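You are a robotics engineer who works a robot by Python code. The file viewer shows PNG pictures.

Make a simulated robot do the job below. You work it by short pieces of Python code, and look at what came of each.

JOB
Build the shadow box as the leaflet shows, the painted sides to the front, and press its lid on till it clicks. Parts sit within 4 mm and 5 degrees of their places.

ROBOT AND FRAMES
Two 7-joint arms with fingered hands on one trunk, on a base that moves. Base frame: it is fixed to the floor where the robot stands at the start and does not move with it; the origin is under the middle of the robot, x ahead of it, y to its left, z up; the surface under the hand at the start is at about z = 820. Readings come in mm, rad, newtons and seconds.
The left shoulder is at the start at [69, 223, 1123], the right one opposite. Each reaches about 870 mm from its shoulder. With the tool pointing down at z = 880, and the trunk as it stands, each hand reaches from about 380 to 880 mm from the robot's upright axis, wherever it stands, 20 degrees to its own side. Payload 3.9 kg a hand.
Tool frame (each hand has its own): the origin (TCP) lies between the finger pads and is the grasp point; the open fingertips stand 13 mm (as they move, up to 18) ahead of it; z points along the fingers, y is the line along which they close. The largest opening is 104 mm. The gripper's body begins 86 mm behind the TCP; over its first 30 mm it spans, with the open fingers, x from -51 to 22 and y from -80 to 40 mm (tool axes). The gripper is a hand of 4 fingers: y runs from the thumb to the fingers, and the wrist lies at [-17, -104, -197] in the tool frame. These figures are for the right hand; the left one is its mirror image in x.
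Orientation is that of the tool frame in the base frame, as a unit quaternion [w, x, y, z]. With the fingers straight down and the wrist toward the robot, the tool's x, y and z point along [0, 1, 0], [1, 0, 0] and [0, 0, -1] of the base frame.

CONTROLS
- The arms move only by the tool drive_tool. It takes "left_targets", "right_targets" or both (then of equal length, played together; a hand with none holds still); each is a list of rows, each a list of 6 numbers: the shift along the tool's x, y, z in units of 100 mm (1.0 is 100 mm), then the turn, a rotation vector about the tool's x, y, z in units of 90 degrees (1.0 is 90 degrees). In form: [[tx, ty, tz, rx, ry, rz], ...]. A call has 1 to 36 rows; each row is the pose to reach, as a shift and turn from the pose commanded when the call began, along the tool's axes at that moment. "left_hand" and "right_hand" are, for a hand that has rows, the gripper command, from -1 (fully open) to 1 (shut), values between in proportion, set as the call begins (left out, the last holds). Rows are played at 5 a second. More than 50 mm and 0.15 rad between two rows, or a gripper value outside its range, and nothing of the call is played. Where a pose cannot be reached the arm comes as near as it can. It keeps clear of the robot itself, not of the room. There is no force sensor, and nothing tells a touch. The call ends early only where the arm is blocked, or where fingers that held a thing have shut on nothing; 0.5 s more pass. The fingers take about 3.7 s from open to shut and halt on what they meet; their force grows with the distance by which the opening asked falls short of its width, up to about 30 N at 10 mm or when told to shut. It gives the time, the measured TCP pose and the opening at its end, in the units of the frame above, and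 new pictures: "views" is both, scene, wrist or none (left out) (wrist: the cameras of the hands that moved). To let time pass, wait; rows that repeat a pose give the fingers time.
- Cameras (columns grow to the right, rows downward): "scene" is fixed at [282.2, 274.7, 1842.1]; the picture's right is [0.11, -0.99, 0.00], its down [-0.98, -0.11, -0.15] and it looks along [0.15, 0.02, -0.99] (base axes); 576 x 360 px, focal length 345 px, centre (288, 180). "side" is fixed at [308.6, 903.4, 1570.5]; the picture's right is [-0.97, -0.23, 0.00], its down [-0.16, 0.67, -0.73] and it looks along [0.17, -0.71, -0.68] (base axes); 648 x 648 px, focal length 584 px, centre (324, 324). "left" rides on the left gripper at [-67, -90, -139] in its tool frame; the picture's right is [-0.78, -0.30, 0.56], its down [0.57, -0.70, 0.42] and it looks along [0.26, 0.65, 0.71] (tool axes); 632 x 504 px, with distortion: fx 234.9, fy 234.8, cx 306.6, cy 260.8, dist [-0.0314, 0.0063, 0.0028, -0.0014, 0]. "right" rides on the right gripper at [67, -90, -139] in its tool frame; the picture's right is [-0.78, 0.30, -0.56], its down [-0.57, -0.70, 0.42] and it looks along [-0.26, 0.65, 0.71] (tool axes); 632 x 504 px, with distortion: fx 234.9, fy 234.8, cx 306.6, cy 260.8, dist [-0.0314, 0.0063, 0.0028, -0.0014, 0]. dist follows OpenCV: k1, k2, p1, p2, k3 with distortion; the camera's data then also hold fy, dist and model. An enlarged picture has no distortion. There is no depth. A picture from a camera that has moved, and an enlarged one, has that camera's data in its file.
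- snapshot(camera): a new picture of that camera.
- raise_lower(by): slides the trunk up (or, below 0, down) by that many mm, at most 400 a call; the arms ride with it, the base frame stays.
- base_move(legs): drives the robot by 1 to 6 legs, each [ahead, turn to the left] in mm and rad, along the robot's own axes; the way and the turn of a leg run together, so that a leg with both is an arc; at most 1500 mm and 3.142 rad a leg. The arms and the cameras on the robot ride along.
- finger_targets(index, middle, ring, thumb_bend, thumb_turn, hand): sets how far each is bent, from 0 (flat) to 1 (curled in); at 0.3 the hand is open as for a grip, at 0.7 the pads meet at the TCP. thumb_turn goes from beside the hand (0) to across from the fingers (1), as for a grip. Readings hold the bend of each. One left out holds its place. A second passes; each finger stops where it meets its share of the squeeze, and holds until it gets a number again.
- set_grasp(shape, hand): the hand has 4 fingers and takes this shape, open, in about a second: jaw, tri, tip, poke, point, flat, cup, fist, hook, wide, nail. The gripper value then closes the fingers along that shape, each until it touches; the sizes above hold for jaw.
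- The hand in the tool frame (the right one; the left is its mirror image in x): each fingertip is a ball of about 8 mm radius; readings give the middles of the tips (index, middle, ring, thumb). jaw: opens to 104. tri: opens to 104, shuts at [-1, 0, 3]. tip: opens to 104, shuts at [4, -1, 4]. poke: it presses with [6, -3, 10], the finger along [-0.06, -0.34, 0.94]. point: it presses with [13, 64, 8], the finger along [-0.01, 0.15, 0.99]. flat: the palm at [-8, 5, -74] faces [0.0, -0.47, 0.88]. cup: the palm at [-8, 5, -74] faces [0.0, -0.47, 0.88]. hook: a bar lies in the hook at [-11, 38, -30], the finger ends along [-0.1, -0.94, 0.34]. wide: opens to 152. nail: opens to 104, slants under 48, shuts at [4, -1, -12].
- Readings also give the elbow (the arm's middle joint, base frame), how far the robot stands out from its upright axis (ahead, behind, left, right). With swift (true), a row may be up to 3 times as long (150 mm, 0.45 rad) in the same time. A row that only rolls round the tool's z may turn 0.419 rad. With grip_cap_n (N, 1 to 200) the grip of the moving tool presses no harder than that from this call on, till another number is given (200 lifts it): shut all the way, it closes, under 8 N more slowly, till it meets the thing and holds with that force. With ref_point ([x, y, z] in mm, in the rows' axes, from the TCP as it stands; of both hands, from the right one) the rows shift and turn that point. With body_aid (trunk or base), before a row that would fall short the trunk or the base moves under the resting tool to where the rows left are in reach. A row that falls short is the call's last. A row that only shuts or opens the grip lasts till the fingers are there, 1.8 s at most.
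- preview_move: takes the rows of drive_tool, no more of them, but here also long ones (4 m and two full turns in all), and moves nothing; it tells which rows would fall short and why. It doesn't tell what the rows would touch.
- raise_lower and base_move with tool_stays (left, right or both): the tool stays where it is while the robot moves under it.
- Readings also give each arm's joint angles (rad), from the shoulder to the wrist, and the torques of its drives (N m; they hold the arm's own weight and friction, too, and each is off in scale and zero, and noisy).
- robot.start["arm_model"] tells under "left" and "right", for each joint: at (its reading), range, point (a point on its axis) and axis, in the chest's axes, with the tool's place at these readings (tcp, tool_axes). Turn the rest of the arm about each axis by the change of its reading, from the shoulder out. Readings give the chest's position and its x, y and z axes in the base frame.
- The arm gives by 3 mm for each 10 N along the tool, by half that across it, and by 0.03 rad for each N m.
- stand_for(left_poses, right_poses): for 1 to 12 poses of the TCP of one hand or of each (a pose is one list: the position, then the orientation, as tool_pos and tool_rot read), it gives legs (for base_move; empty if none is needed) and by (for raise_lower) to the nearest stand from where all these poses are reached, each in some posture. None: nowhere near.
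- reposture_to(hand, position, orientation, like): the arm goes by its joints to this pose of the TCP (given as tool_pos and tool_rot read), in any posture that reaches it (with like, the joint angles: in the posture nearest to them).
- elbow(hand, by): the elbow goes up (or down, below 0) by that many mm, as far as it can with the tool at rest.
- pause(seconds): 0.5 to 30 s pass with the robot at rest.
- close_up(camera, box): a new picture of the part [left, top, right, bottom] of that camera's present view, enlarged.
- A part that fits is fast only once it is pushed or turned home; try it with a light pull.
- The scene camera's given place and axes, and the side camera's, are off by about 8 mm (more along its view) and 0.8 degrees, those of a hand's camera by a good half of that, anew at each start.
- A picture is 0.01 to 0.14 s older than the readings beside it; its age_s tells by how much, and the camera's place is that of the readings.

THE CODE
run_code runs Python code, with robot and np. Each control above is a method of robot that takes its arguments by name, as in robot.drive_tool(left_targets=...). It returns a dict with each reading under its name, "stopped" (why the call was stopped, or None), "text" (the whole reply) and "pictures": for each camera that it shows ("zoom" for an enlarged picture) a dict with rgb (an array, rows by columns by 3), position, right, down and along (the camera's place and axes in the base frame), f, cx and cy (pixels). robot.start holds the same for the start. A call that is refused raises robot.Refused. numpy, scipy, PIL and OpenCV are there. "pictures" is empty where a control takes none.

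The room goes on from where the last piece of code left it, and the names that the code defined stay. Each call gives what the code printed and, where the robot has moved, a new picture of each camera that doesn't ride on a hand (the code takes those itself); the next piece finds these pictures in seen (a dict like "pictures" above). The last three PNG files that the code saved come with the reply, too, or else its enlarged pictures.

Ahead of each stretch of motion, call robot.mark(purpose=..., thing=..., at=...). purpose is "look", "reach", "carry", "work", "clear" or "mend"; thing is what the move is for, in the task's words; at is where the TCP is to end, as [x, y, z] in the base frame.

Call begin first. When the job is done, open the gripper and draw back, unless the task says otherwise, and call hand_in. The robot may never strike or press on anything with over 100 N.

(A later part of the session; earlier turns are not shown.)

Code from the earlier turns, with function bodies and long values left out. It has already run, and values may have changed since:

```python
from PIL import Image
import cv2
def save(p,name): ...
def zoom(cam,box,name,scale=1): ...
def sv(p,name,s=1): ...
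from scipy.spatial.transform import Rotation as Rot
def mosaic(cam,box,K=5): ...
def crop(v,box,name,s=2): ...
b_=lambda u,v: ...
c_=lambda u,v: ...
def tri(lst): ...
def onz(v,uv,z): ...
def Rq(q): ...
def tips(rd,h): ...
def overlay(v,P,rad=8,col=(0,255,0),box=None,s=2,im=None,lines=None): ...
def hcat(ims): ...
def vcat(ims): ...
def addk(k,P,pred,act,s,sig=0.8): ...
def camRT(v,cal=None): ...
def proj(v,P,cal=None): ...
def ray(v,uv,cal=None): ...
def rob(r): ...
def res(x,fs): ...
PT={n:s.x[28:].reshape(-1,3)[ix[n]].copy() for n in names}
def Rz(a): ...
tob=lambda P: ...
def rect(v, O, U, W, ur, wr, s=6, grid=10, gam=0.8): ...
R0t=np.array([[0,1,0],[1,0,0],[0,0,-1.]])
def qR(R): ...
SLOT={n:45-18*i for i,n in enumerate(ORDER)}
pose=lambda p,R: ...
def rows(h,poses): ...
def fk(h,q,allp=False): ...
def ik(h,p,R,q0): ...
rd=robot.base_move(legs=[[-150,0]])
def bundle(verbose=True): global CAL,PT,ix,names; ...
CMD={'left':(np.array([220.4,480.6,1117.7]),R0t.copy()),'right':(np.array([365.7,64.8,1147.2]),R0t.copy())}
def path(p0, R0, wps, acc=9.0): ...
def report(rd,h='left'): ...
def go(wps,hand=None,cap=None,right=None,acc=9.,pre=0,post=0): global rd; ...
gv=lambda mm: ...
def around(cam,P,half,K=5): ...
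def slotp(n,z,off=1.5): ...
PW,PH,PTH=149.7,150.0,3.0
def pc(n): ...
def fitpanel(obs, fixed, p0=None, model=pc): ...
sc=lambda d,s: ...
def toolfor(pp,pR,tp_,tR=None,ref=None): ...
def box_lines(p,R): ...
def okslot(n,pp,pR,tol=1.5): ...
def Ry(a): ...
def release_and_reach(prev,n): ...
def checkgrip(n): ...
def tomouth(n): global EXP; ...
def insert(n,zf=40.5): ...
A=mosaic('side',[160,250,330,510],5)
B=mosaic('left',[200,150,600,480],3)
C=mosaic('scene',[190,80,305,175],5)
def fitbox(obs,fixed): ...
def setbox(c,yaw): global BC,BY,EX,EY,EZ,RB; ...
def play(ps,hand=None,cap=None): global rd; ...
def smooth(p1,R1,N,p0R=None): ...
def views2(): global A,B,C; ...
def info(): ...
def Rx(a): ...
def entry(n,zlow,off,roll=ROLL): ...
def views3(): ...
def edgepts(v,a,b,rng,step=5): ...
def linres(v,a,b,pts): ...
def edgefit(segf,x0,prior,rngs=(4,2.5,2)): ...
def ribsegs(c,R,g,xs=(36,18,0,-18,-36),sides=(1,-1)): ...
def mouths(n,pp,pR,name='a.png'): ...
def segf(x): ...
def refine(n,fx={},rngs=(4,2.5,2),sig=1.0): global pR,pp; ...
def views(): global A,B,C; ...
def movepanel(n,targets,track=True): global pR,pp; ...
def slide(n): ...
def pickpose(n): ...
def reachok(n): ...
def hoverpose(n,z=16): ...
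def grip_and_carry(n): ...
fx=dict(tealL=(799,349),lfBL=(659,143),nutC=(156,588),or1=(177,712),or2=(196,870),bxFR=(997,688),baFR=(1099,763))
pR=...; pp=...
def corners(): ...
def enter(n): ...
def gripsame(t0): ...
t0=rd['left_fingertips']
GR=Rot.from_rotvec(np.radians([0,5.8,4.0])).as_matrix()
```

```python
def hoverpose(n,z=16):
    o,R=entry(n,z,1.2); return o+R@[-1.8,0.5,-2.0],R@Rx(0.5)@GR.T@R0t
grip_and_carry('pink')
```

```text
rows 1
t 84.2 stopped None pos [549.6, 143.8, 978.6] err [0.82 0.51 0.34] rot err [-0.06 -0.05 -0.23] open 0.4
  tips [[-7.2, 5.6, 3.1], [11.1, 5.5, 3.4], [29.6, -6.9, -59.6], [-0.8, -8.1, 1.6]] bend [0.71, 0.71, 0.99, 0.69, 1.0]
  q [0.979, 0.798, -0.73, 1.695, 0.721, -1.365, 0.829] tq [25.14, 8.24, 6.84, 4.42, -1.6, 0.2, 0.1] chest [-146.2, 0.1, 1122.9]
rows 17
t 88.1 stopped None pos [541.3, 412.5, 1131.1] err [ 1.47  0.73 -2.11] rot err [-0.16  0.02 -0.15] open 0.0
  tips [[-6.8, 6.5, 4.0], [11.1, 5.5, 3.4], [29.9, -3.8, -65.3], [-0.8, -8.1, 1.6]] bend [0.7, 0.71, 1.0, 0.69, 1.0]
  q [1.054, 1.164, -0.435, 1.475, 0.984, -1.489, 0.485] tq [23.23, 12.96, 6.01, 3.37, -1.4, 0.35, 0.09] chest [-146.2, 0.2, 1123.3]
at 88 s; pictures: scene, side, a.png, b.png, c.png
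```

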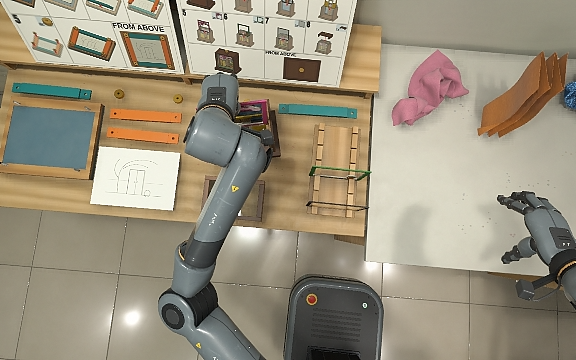

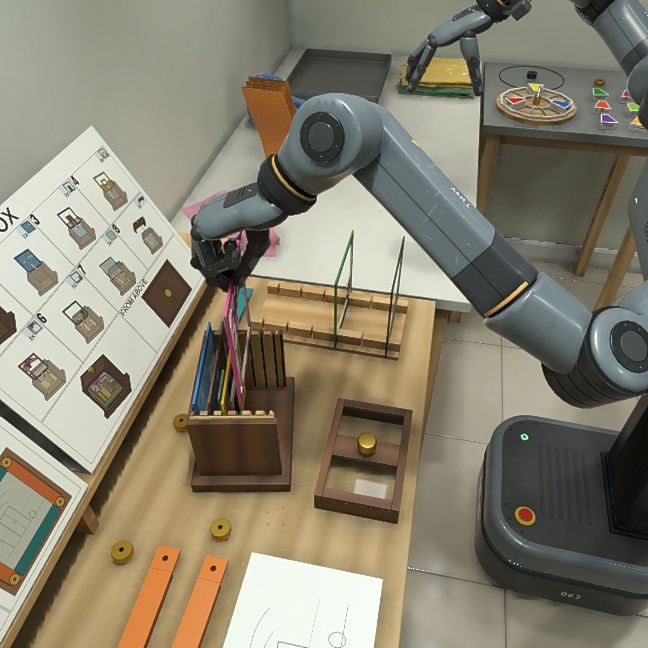

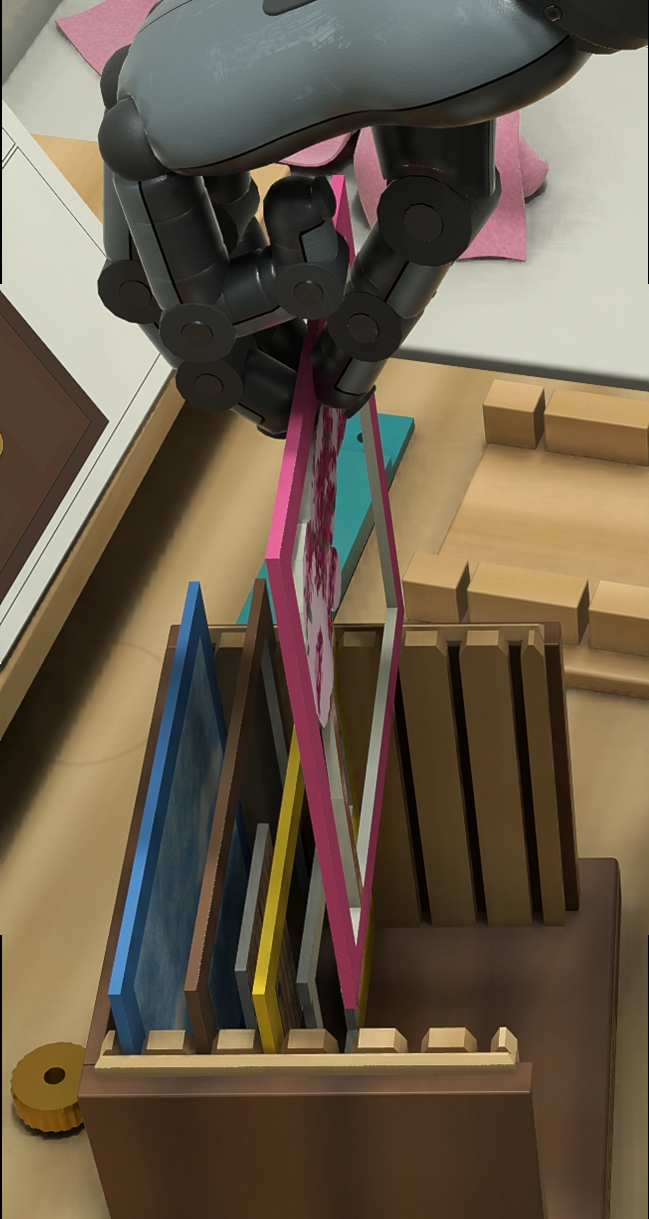

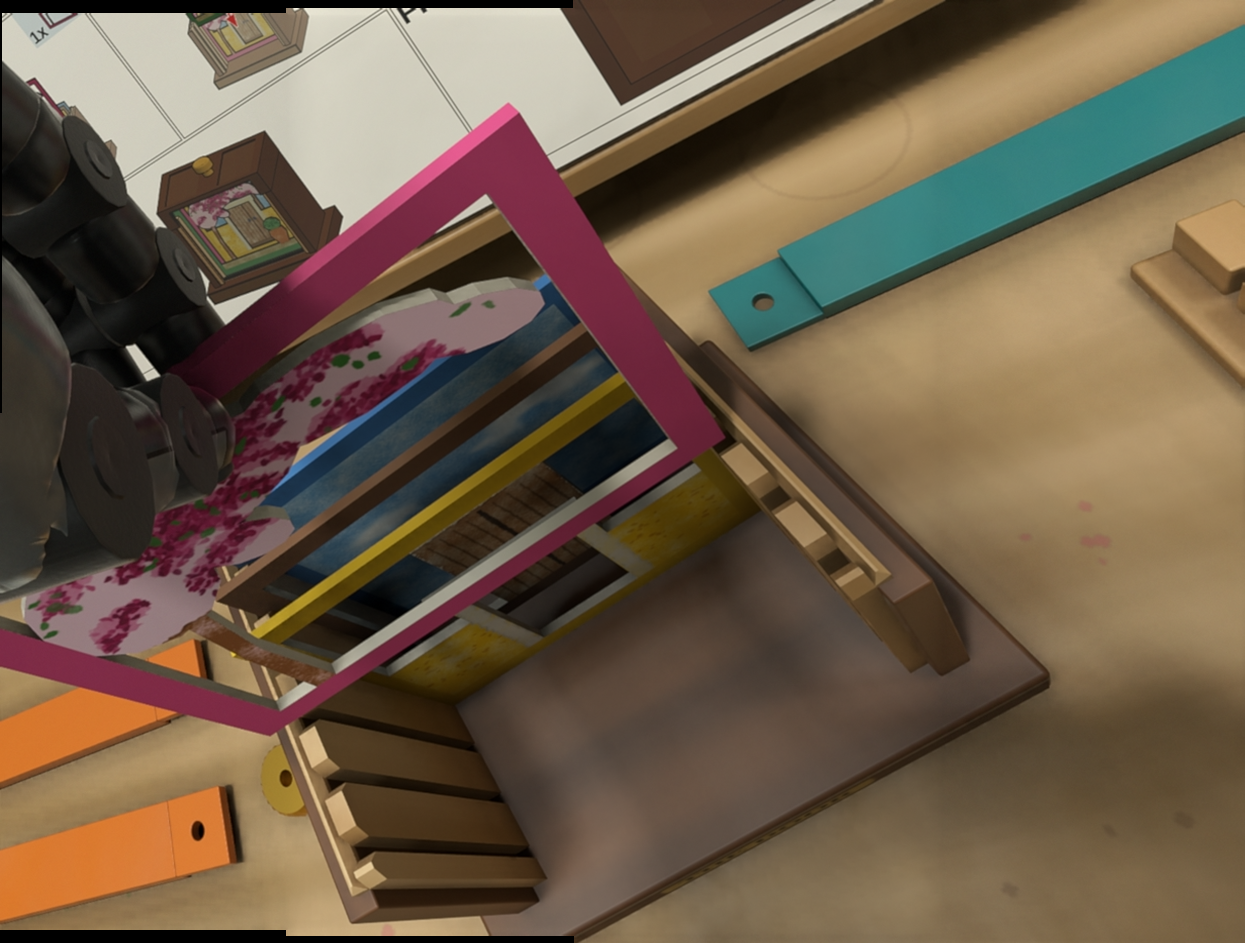

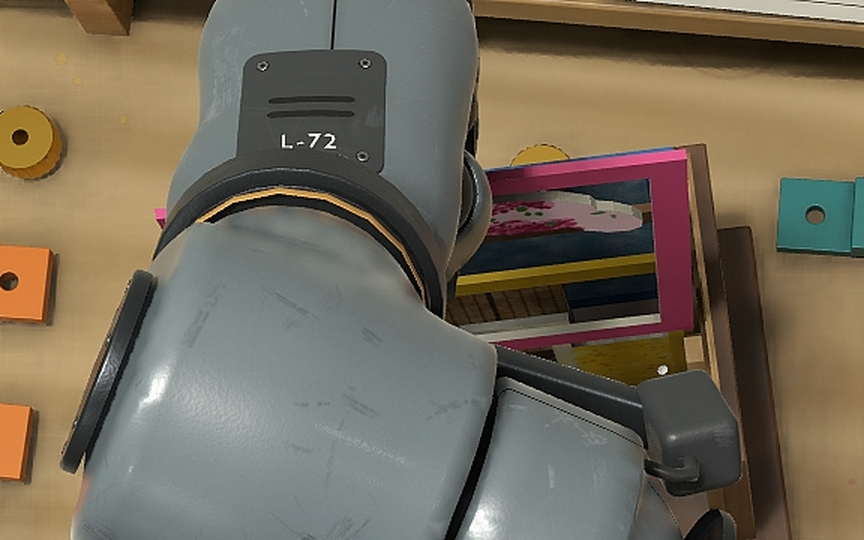

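```python
fx=dict(tealL=(763,302),lfBL=(621,105),nutB=(285,778),or2=(198,831),bxFR=(931,579),baFR=(1048,676))
pp,pR=fitpanel([(A,dict(TLb=(266,558),TLf=(281,559),BLf=(357,1009),BLb=(344,1009),TRb=(332,175),TRf=(344,175))),(B,dict(TRf=(519,115),TRb=(508,102),BRf=(724,436),BLf=(271,736))),(C,sc(dict(TRf=(686,159),TRb=(685,150),BRf=(695,329)),1.5))],fx)
refine('pink',fx)
def mouth_enter(n):
    movepanel(n,smooth(*entry(n,8,1.2),3,(pp,pR)))
    L,R=corners()
    if abs(R[0]-SLOT[n])>2.2 or abs(R[1]+PW/2-1.2)>2.2: print('CHECK mouth'); return False
    return enter(n)
print(mouth_enter('pink'))
```

```text
res [ 0.71  0.62 -0.51 -0.69 -0.17 -0.2   0.91  0.08  0.94  0.54  0.66  0.27 -0.12 -1.54 -0.36  1.28  0.36  0.48 -0.09 -1.07  0.63 -1.07  0.39 -1.71
 -0.95 -1.55 -0.97 -0.39  0.46  1.06  0.3  -0.73 -0.69  0.72  0.59  3.61  0.15 -2.43] adj [-1.28  0.67  0.09] [ 0.01  0.05 -0.02]
rot in box frame [2.25 0.8  0.46] origin [-10.67  -4.56 169.16]
bottom L [-13.36  76.11  22.23] bottom R [-12.2  -73.47  16.35]
origin in tool [ 0.39  0.31 -1.97] rot vs tool [-0.76  6.58  4.48]
edge medians [ 0.26 -0.26  0.27 -0.21 -0.   -0.01 -1.01  0.   -0.01  0.    0.02  0.04   nan -0.02] adj [-1.01  1.01 -0.31]
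REFINED euler zyx [0.37 0.98 2.26] bottom L [-13.42  76.1   22.12] bottom R [-12.56 -73.48  16.23]
origin in tool [ 0.38  0.58 -1.82] rot vs tool [-0.76  6.77  4.36]
t 88.9 stopped None pos [543.6, 412.2, 1123.9] err [ 2.2   0.9  -1.39] rot err [-0.24  0.13  0.2 ] open 0.0
  tips [[-6.8, 6.5, 4.0], [11.1, 5.5, 3.4], [29.9, -3.8, -65.3], [-0.8, -8.1, 1.6]] bend [0.7, 0.71, 1.0, 0.69, 1.0]
  q [1.026, 1.164, -0.433, 1.494, 0.967, -1.463, 0.496] tq [22.93, 11.91, 6.2, 3.73, -1.53, 0.3, 0.16] chest [-146.3, 0.3, 1123.3]
edge medians [-0.    0.01  0.   -0.29  0.01 -0.   -0.45 -0.05  0.    0.01  0.01 -0.05   nan  0.09] adj [ 0.08  1.47 -0.07]
REFINED euler zyx [0.38 0.15 2.57] bottom L [-8.96 75.96 14.3 ] bottom R [ -7.99 -73.59   7.59]
origin in tool [ 0.31  1.51 -1.4 ] rot vs tool [-0.68  6.94  4.73]
t 90.2 stopped None pos [542.9, 411.2, 1115.3] err [ 2.23  0.97 -0.81] rot err [-0.22 -0.26  0.08] open 0.0
  tips [[-6.8, 6.5, 4.0], [10.8, 4.3, 3.4], [29.9, -3.8, -65.3], [-0.8, -8.1, 1.6]] bend [0.71, 0.71, 1.0, 0.68, 1.0]
  q [0.991, 1.171, -0.422, 1.52, 0.965, -1.44, 0.503] tq [23.7, 13.13, 5.97, 3.17, -1.46, 0.31, 0.07] chest [-146.3, 0.2, 1123.3]
edge medians [ 0.01  0.26  0.01 -0.02  0.01 -0.01 -0.74 -0.03  0.01  0.   -0.01 -0.05   nan -0.01] adj [-0.6   0.37 -0.5 ]
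REFINED euler zyx [-0.29 -0.34  2.44] bottom L [-7.84 74.74  5.33] bottom R [ -8.55 -74.82  -1.04]
origin in tool [ 0.33  1.42 -1.79] rot vs tool [-0.75  6.58  4.46]
t 91.2 stopped None pos [540.7, 411.3, 1102.3] err [ 0.1   0.26 -2.33] rot err [-0.16  0.05 -0.3 ] open 0.0
  tips [[-6.8, 6.5, 4.0], [10.8, 4.3, 3.4], [29.9, -3.8, -65.3], [-0.8, -8.1, 1.6]] bend [0.71, 0.71, 1.0, 0.68, 1.0]
  q [0.963, 1.171, -0.415, 1.531, 0.967, -1.429, 0.51] tq [23.15, 14.0, 6.79, 3.59, -1.26, 0.35, 0.11] chest [-146.2, 0.3, 1123.3]
edge medians [ 0.01   nan  0.02 -1.1  -0.   -0.01 -1.44 -0.03  0.02 -0.01  0.    0.03   nan  0.67] adj [0.78 0.37 0.22]
REFINED euler zyx [-0.21 -0.06  2.32] bottom L [-8.97 74.38 -6.52] bottom R [ -9.51 -75.2  -12.58]
origin in tool [-0.61  1.07 -1.69] rot vs tool [-0.44  6.53  4.23]
True
at 91 s; pictures: scene, side, a.png, b.png
```

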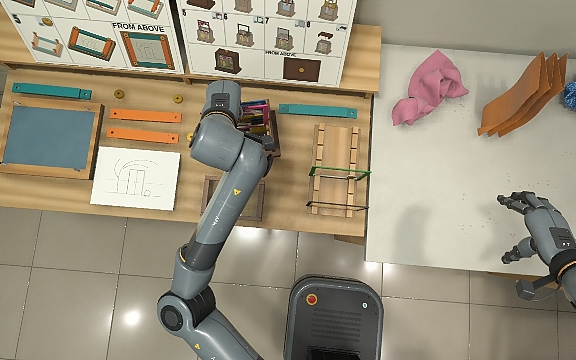

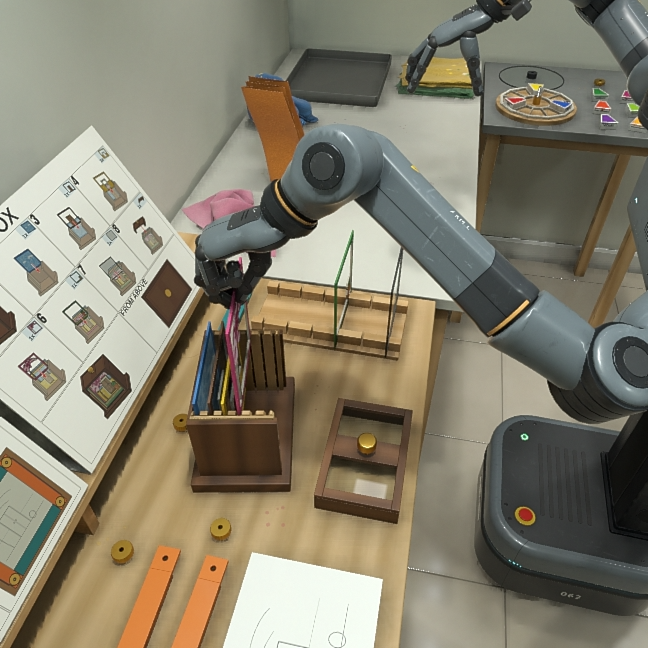

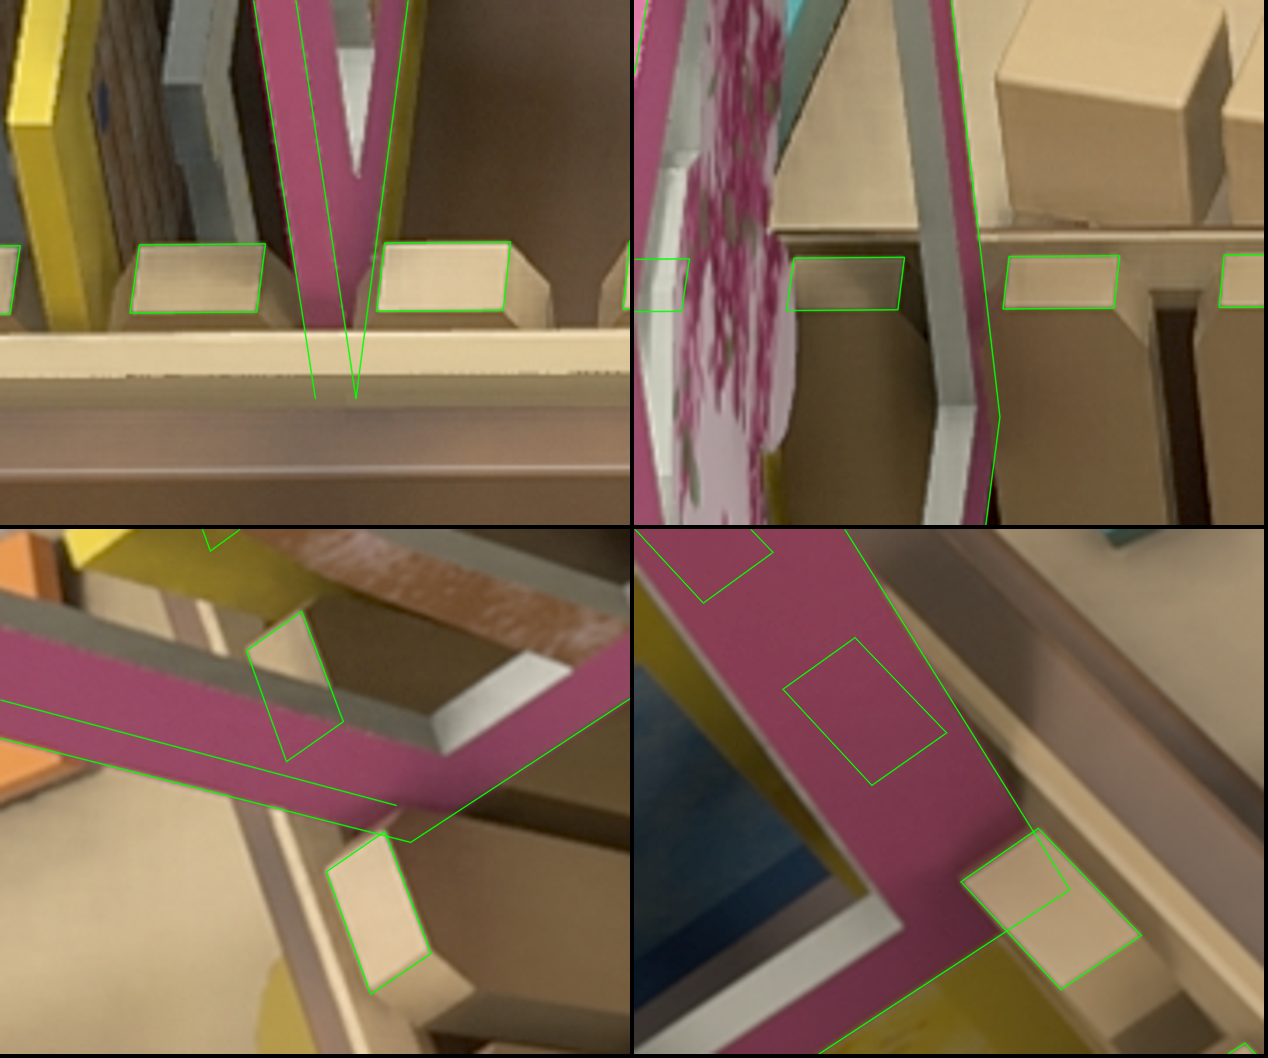

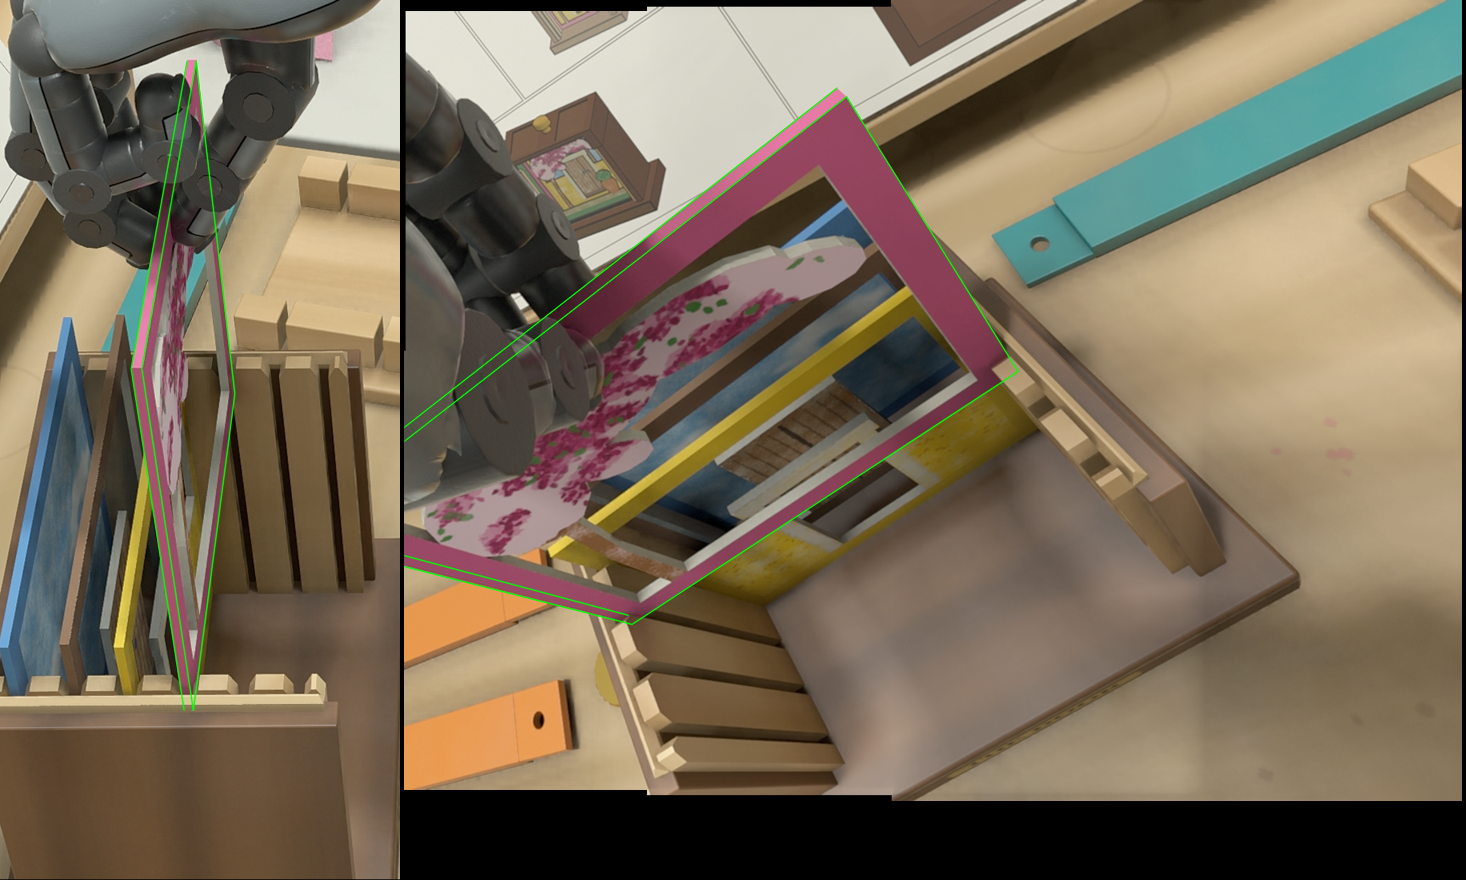

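```python
t0=rd['left_fingertips']
slide('pink'); Image.open('b.png').save('c.png')
GR=Rot.from_rotvec(np.radians([0,6.2,4.5])).as_matrix()
if gripsame(t0) and reachok('green'):
    release_and_reach('pink','green'); checkgrip('green')
```

```text
t 93.7 stopped None pos [541.3, 417.4, 1005.1] err [ 1.81  0.04 -0.76] rot err [-0.22 -0.24  0.08] open 0.0
  tips [[-6.8, 6.5, 4.0], [11.7, 4.9, 4.1], [29.9, -3.8, -65.3], [-0.8, -8.1, 1.6]] bend [0.71, 0.71, 1.0, 0.68, 1.0]
  q [0.714, 1.155, -0.384, 1.602, 0.899, -1.243, 0.576] tq [21.92, 15.0, 6.86, 4.29, -1.55, 0.39, 0.16] chest [-146.2, 0.3, 1123.3]
tip change 0.8999999999999986
green every row is in reach
rows 1
t 95.2 stopped None pos [540.9, 417.2, 1004.2] err [ 1.41 -0.16 -1.66] rot err [-0.22 -0.24  0.08] open 15.8
  tips [[-8.4, 16.6, 4.1], [10.9, 15.8, 3.5], [30.0, -6.5, -54.3], [-0.1, -16.0, 2.7]] bend [0.64, 0.64, 0.95, 0.64, 1.0]
  q [0.714, 1.155, -0.382, 1.604, 0.899, -1.243, 0.576] tq [20.98, 15.52, 6.6, 4.1, -1.41, 0.22, 0.07] chest [-146.4, 0.2, 1123.3]
rows 16
t 98.7 stopped None pos [457.8, 141.7, 979.1] err [ 2.17 -0.79  0.86] rot err [-0.28  0.01  0.02] open 15.4
  tips [[-8.4, 16.6, 4.1], [10.9, 15.8, 3.5], [30.0, -6.5, -54.3], [-0.1, -16.0, 2.7]] bend [0.64, 0.64, 0.95, 0.65, 1.0]
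  q [0.791, 0.949, -0.665, 2.11, 0.675, -1.468, 0.99] tq [20.03, 6.94, 6.5, 3.49, -1.78, 0.08, 0.14] chest [-146.2, 0.1, 1123.0]
at 99 s; pictures: scene, side, c.png, a.png, b.png
```

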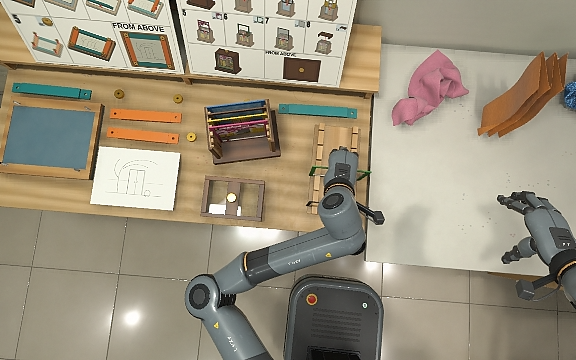

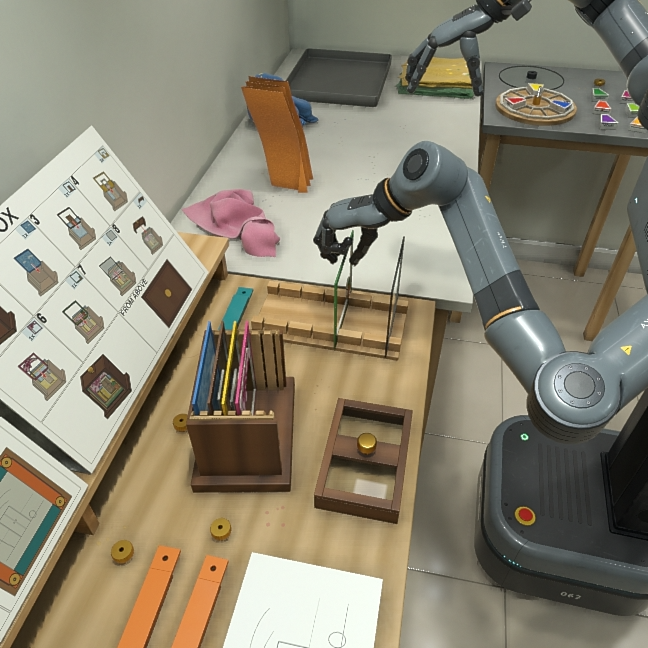

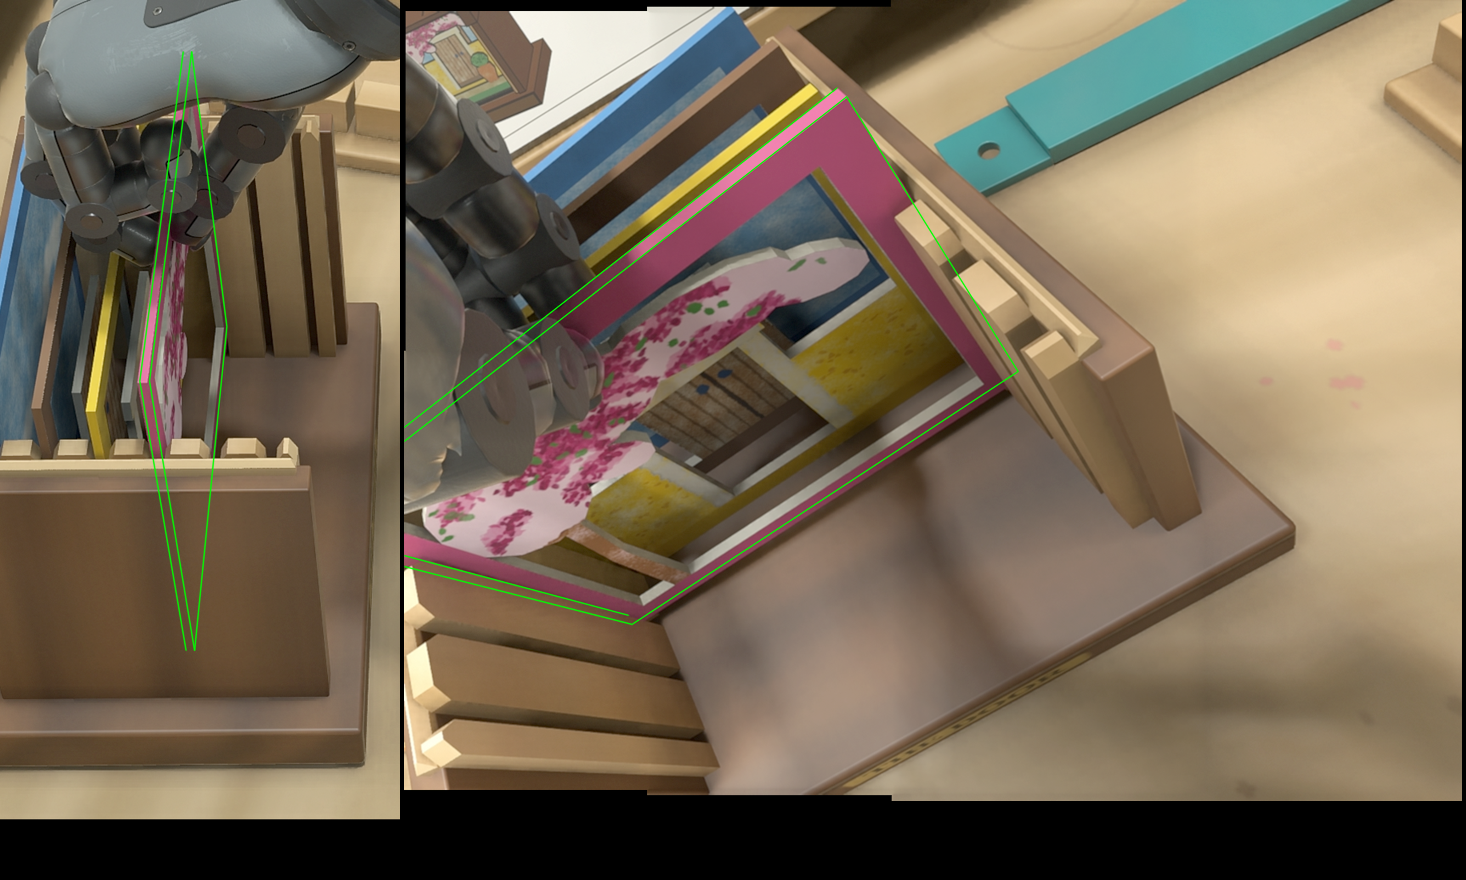

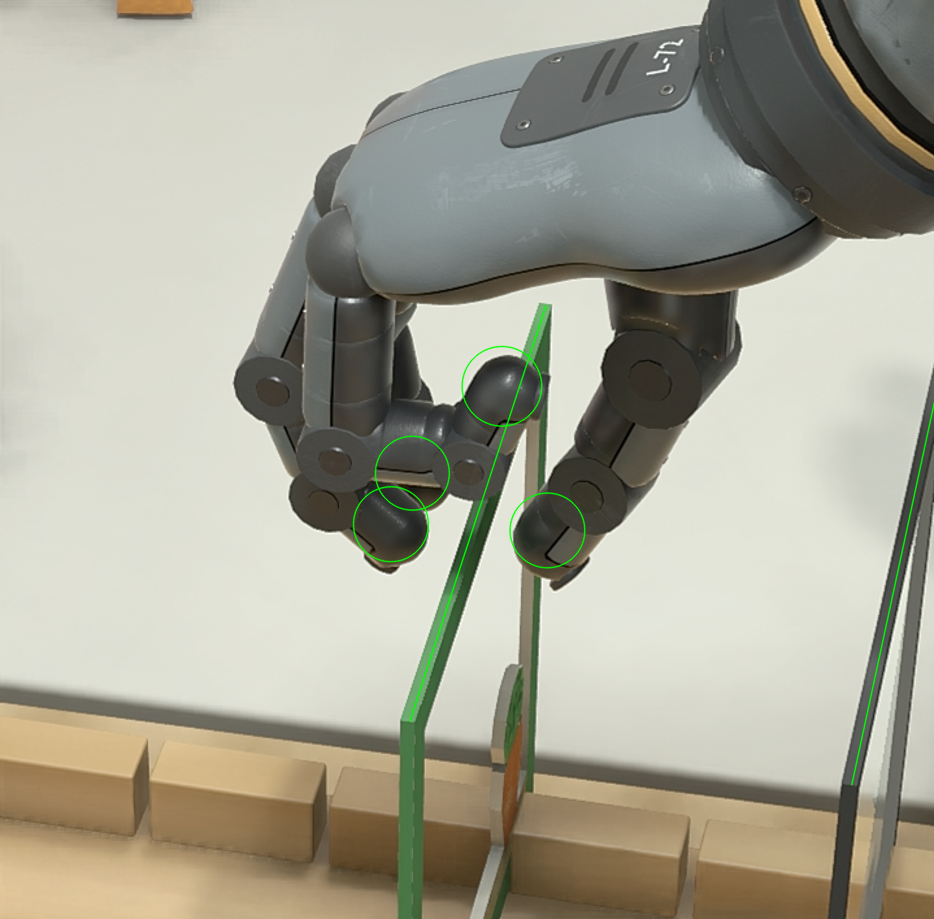

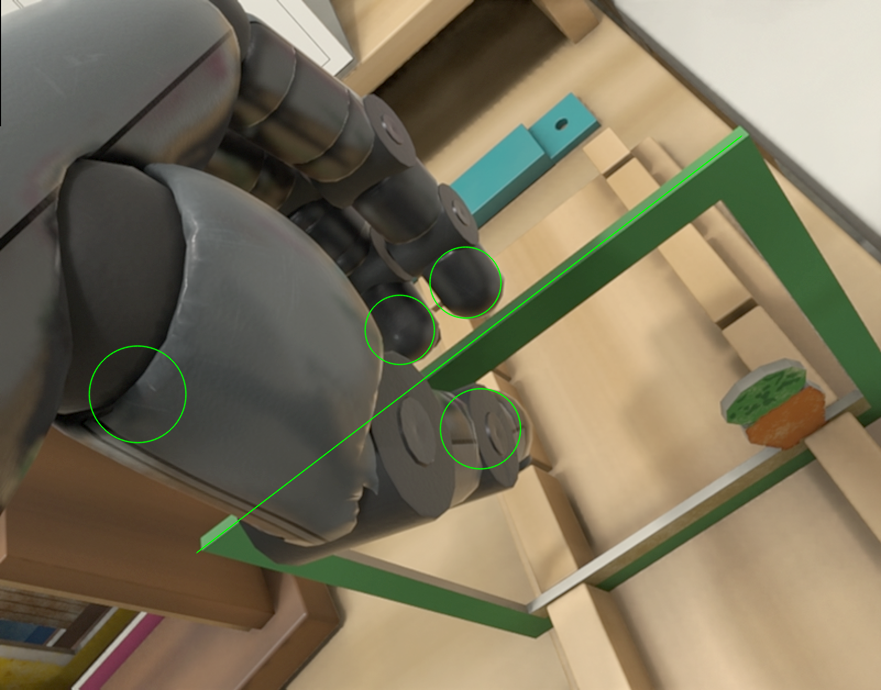

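```python
def hoverpose(n,z=15):
    o,R=entry(n,z,1.2); return o+R@[-1.0,0.2,-2.0],R@Rx(0.6)@GR.T@R0t
grip_and_carry('green')
```

```text
rows 1
t 99.8 stopped None pos [457.7, 141.7, 979.2] err [ 2.07 -0.79  0.96] rot err [-0.28  0.01  0.02] open 0.0
  tips [[-6.8, 7.5, 4.1], [11.3, 6.5, 4.0], [29.5, -6.5, -54.8], [0.1, -7.0, 2.5]] bend [0.7, 0.7, 0.95, 0.7, 1.0]
  q [0.791, 0.949, -0.663, 2.11, 0.675, -1.47, 0.99] tq [19.82, 7.67, 6.36, 3.9, -1.86, 0.12, 0.12] chest [-146.2, 0.1, 1123.0]
rows 17
t 103.7 stopped None pos [525.2, 407.0, 1130.7] err [ 2.01 -0.42 -1.5 ] rot err [ 0.02 -0.09 -0.04] open 0.0
  tips [[-6.7, 8.7, 4.3], [11.3, 6.5, 4.0], [30.2, -4.6, -63.7], [0.1, -4.7, 3.4]] bend [0.7, 0.7, 1.0, 0.7, 1.0]
  q [0.99, 1.192, -0.382, 1.569, 0.986, -1.51, 0.513] tq [21.99, 13.17, 6.18, 3.35, -1.35, 0.3, 0.14] chest [-145.8, 0.1, 1123.0]
at 104 s; pictures: scene, side, a.png, b.png, c.png
```

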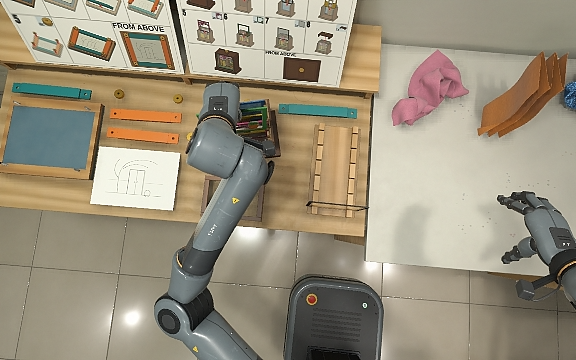

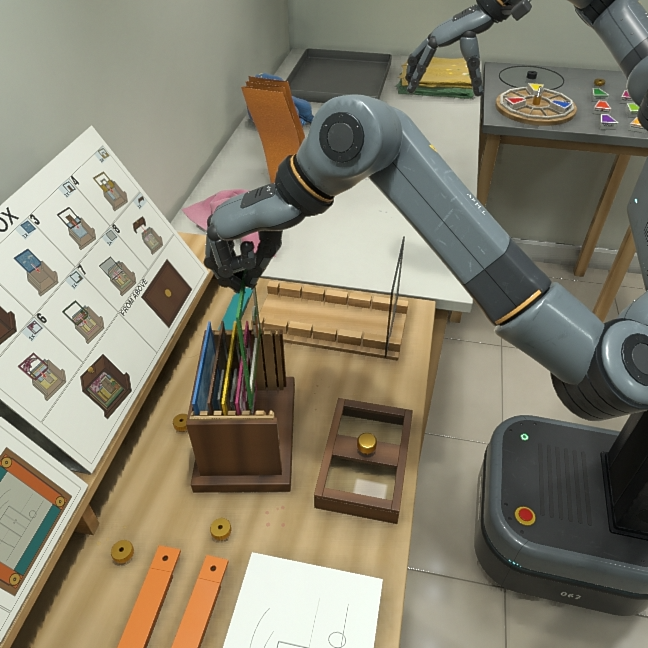

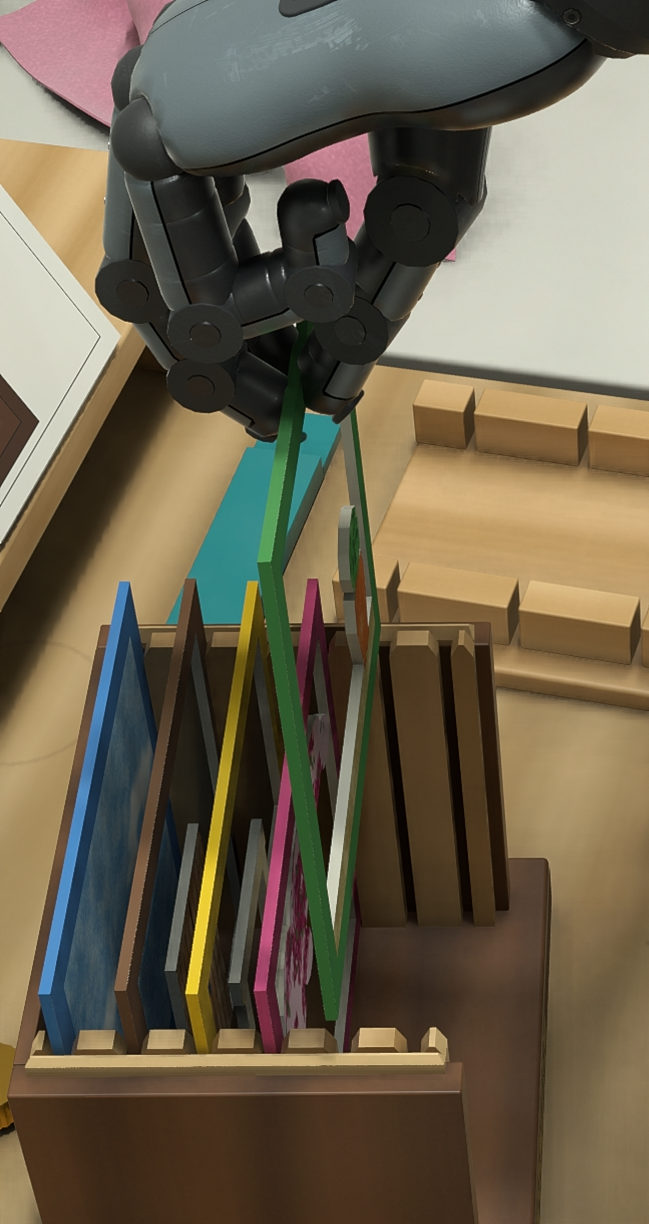

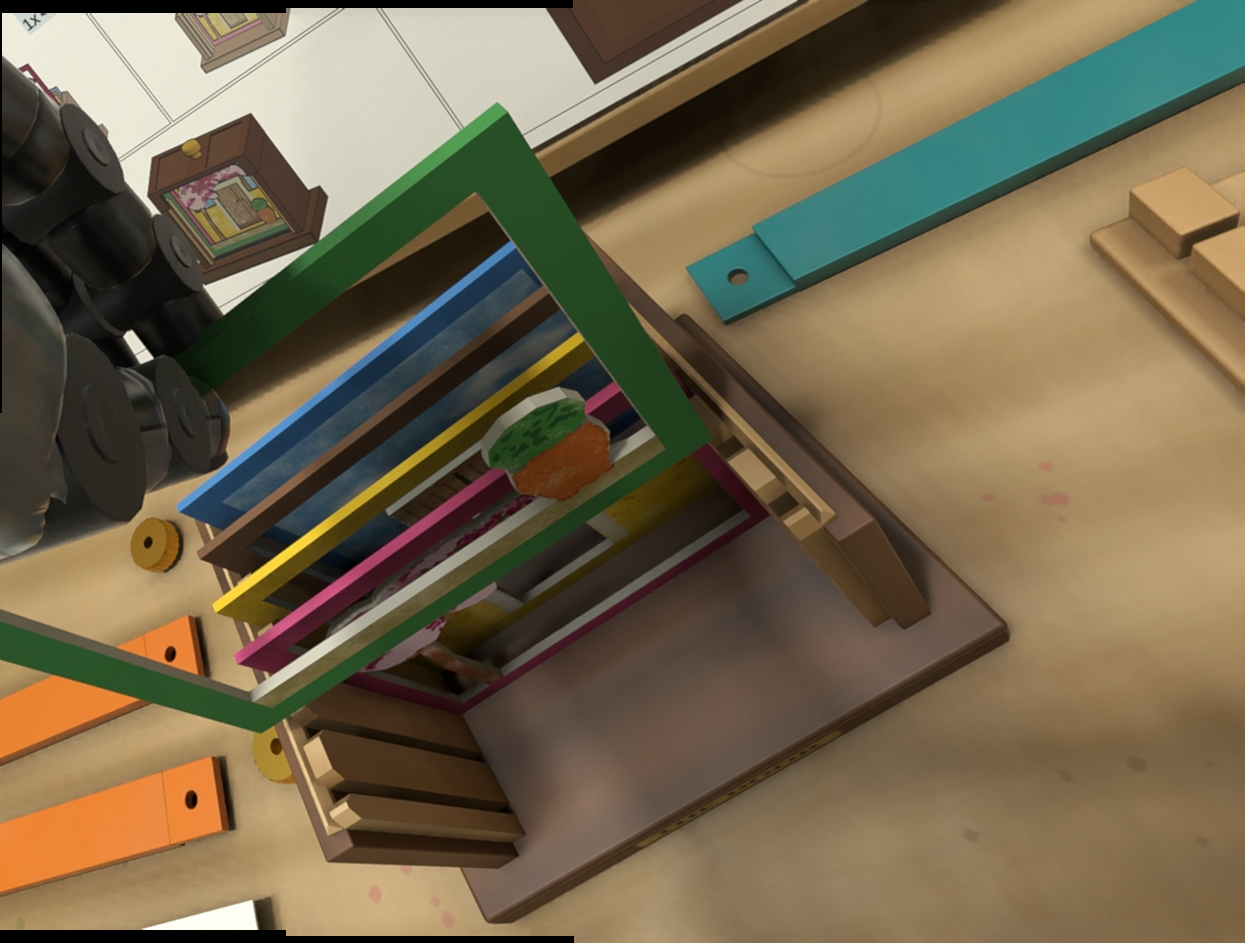

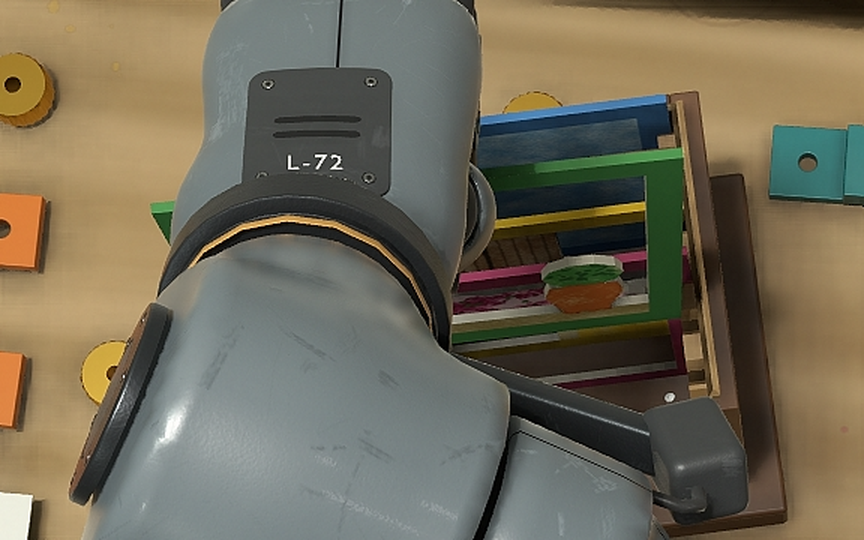

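```python
fx=dict(tealL=(738,277),lfBL=(596,84),nutC=(148,543),or2=(191,800),bxFR=(874,520),baFR=(1008,627),st1=(1137,763))
pp,pR=fitpanel([(A,dict(TLb=(258,562),TLf=(273,563),BLf=(337,1021),BLb=(324,1021))),(B,dict(TRf=(508,114),TRb=(497,102),BRf=(711,441),BLf=(262,733))),(C,sc(dict(TRf=(683,158),TRb=(682,149),BRf=(682,316),TLb=(149,203),TLf=(151,212)),1.5))],fx)
refine('green',fx)
def retrack(Bo,fx):
    out={}
    for k,uv in fx.items():
        u=np.round(uv).astype(int); w=np.round(proj(B,PT[k])+uv-proj(Bo,PT[k])).astype(int); h=16; s=14
        H,W=B['rgb'].shape[:2]
        if min(w)<h+s+12 or w[0]>W-h-s-12 or w[1]>H-h-s-12: continue
        r=cv2.matchTemplate(B['rgb'][w[1]-h-s:w[1]+h+s,w[0]-h-s:w[0]+h+s],Bo['rgb'][u[1]-h:u[1]+h,u[0]-h:u[0]+h],cv2.TM_CCOEFF_NORMED)
        _,m,_,l=cv2.minMaxLoc(r)
        if m>0.88: out[k]=w+np.array(l)-s+(np.array(uv)-u)
    return out
def movepanel(n,targets,track=True):
    global pp,pR,fx
    p0,Rc=CMD['left']; Rcam,pcam=camRT(B); Bo=B
    ps=[toolfor(pp,pR,o,R) for o,R in targets]
    play(ps); p1,R1=CMD['left']; D=R1@Rc.T
    pp,pR=targets[-1]
    views(); Rn,pn=camRT(B)
    B['adj']=np.r_[p1+D@(pcam-p0)-pn,Rot.from_matrix(D@Rcam@Rn.T).as_rotvec()]
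    if track:
        fx=retrack(Bo,fx); print(list(fx))
        refine(n,fx,rngs=(6,4,2.5,2)); mouths(n,pp,pR)
    sv(hcat([overlay(A,[],box=(100,100,600,1200),s=0.8,lines=box_lines(pp,pR)),overlay(B,[],box=(0,0)+B['rgb'].shape[1::-1],s=0.85,lines=box_lines(pp,pR))]),'b.png')
print(mouth_enter('green'))
```

```text
res [ 0.61  0.71 -0.61 -0.51 -0.03 -0.23  1.02 -0.05 -0.27 -0.08 -0.02  1.98  0.39 -1.24 -1.67 -0.45  0.25 -0.05  0.07 -0.71 -0.56  0.82  1.13 -0.53
  0.45  0.27  0.1  -0.68  0.28  0.48 -0.05  0.05 -0.22  0.9   1.71 -0.01 -0.74 -2.49  0.15  0.79] adj [-1.5   1.96  0.24] [ 0.01 -0.01  0.09]
rot in box frame [3.29 0.57 0.06] origin [-24.61  -3.82 167.07]
bottom L [-26.17  79.52  21.63] bottom R [-26.05 -69.93  13.03]
origin in tool [ 1.62  3.35 -0.5 ] rot vs tool [0.17 6.78 4.53]
edge medians [ 0.    0.24  0.   -1.09  0.   -0.     nan -0.01 -0.03 -0.01  0.02 -0.01   nan  0.5 ] adj [-0.52  2.13 -0.16]
REFINED euler zyx [0.17 0.78 3.22] bottom L [-26.25  78.99  21.08] bottom R [-25.91 -70.48  12.68]
origin in tool [ 1.31  3.93 -0.01] rot vs tool [0.09 7.   4.63]
t 104.6 stopped None pos [522.4, 405.1, 1125.2] err [ 1.82 -0.4  -1.45] rot err [-0.06  0.15  0.07] open 0.0
  tips [[-6.7, 8.7, 4.3], [11.3, 6.5, 4.0], [30.2, -4.6, -63.7], [0.1, -4.7, 3.4]] bend [0.7, 0.7, 1.0, 0.7, 1.0]
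  q [0.955, 1.201, -0.365, 1.599, 0.988, -1.494, 0.531] tq [21.98, 13.77, 6.12, 3.22, -1.46, 0.29, 0.12] chest [-145.9, 0.3, 1123.0]
['tealL', 'lfBL', 'nutC', 'or2', 'bxFR', 'baFR']
edge medians [ 0.25 -0.75  0.26 -0.09  0.   -0.03  1.03 -0.   -0.    0.   -0.02 -0.01   nan  0.25] adj [0.06 1.25 0.45]
REFINED euler zyx [0.05 0.29 2.55] bottom L [-27.58  75.68  15.14] bottom R [-27.49 -73.87   8.47]
origin in tool [ 0.99  4.24 -0.52] rot vs tool [0.13 7.29 4.66]
t 105.7 stopped None pos [522.0, 405.3, 1115.0] err [ 1.48  0.47 -1.6 ] rot err [ 0.07 -0.11 -0.29] open 0.0
  tips [[-7.6, 8.0, 4.2], [11.3, 6.5, 4.0], [30.2, -3.7, -63.4], [0.8, -6.1, 3.6]] bend [0.7, 0.7, 1.0, 0.7, 1.0]
  q [0.915, 1.206, -0.351, 1.623, 0.983, -1.466, 0.536] tq [21.4, 12.84, 6.49, 3.26, -1.45, 0.33, 0.12] chest [-145.9, 0.4, 1123.0]
['tealL', 'lfBL', 'nutC', 'or2', 'bxFR', 'baFR']
edge medians [ 0.21 -0.48  0.25 -0.41  0.02  0.01 -0.75 -0.    0.01 -0.01  0.01 -0.01   nan  0.41] adj [-0.81  1.15  0.25]
REFINED euler zyx [-0.59 -0.59  2.29] bottom L [-25.09  75.12   4.72] bottom R [-26.57 -74.46  -1.25]
origin in tool [ 1.73  3.73 -0.54] rot vs tool [-0.09  6.66  4.11]
CHECK
False
at 106 s; pictures: scene, side, a.png, b.png
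```

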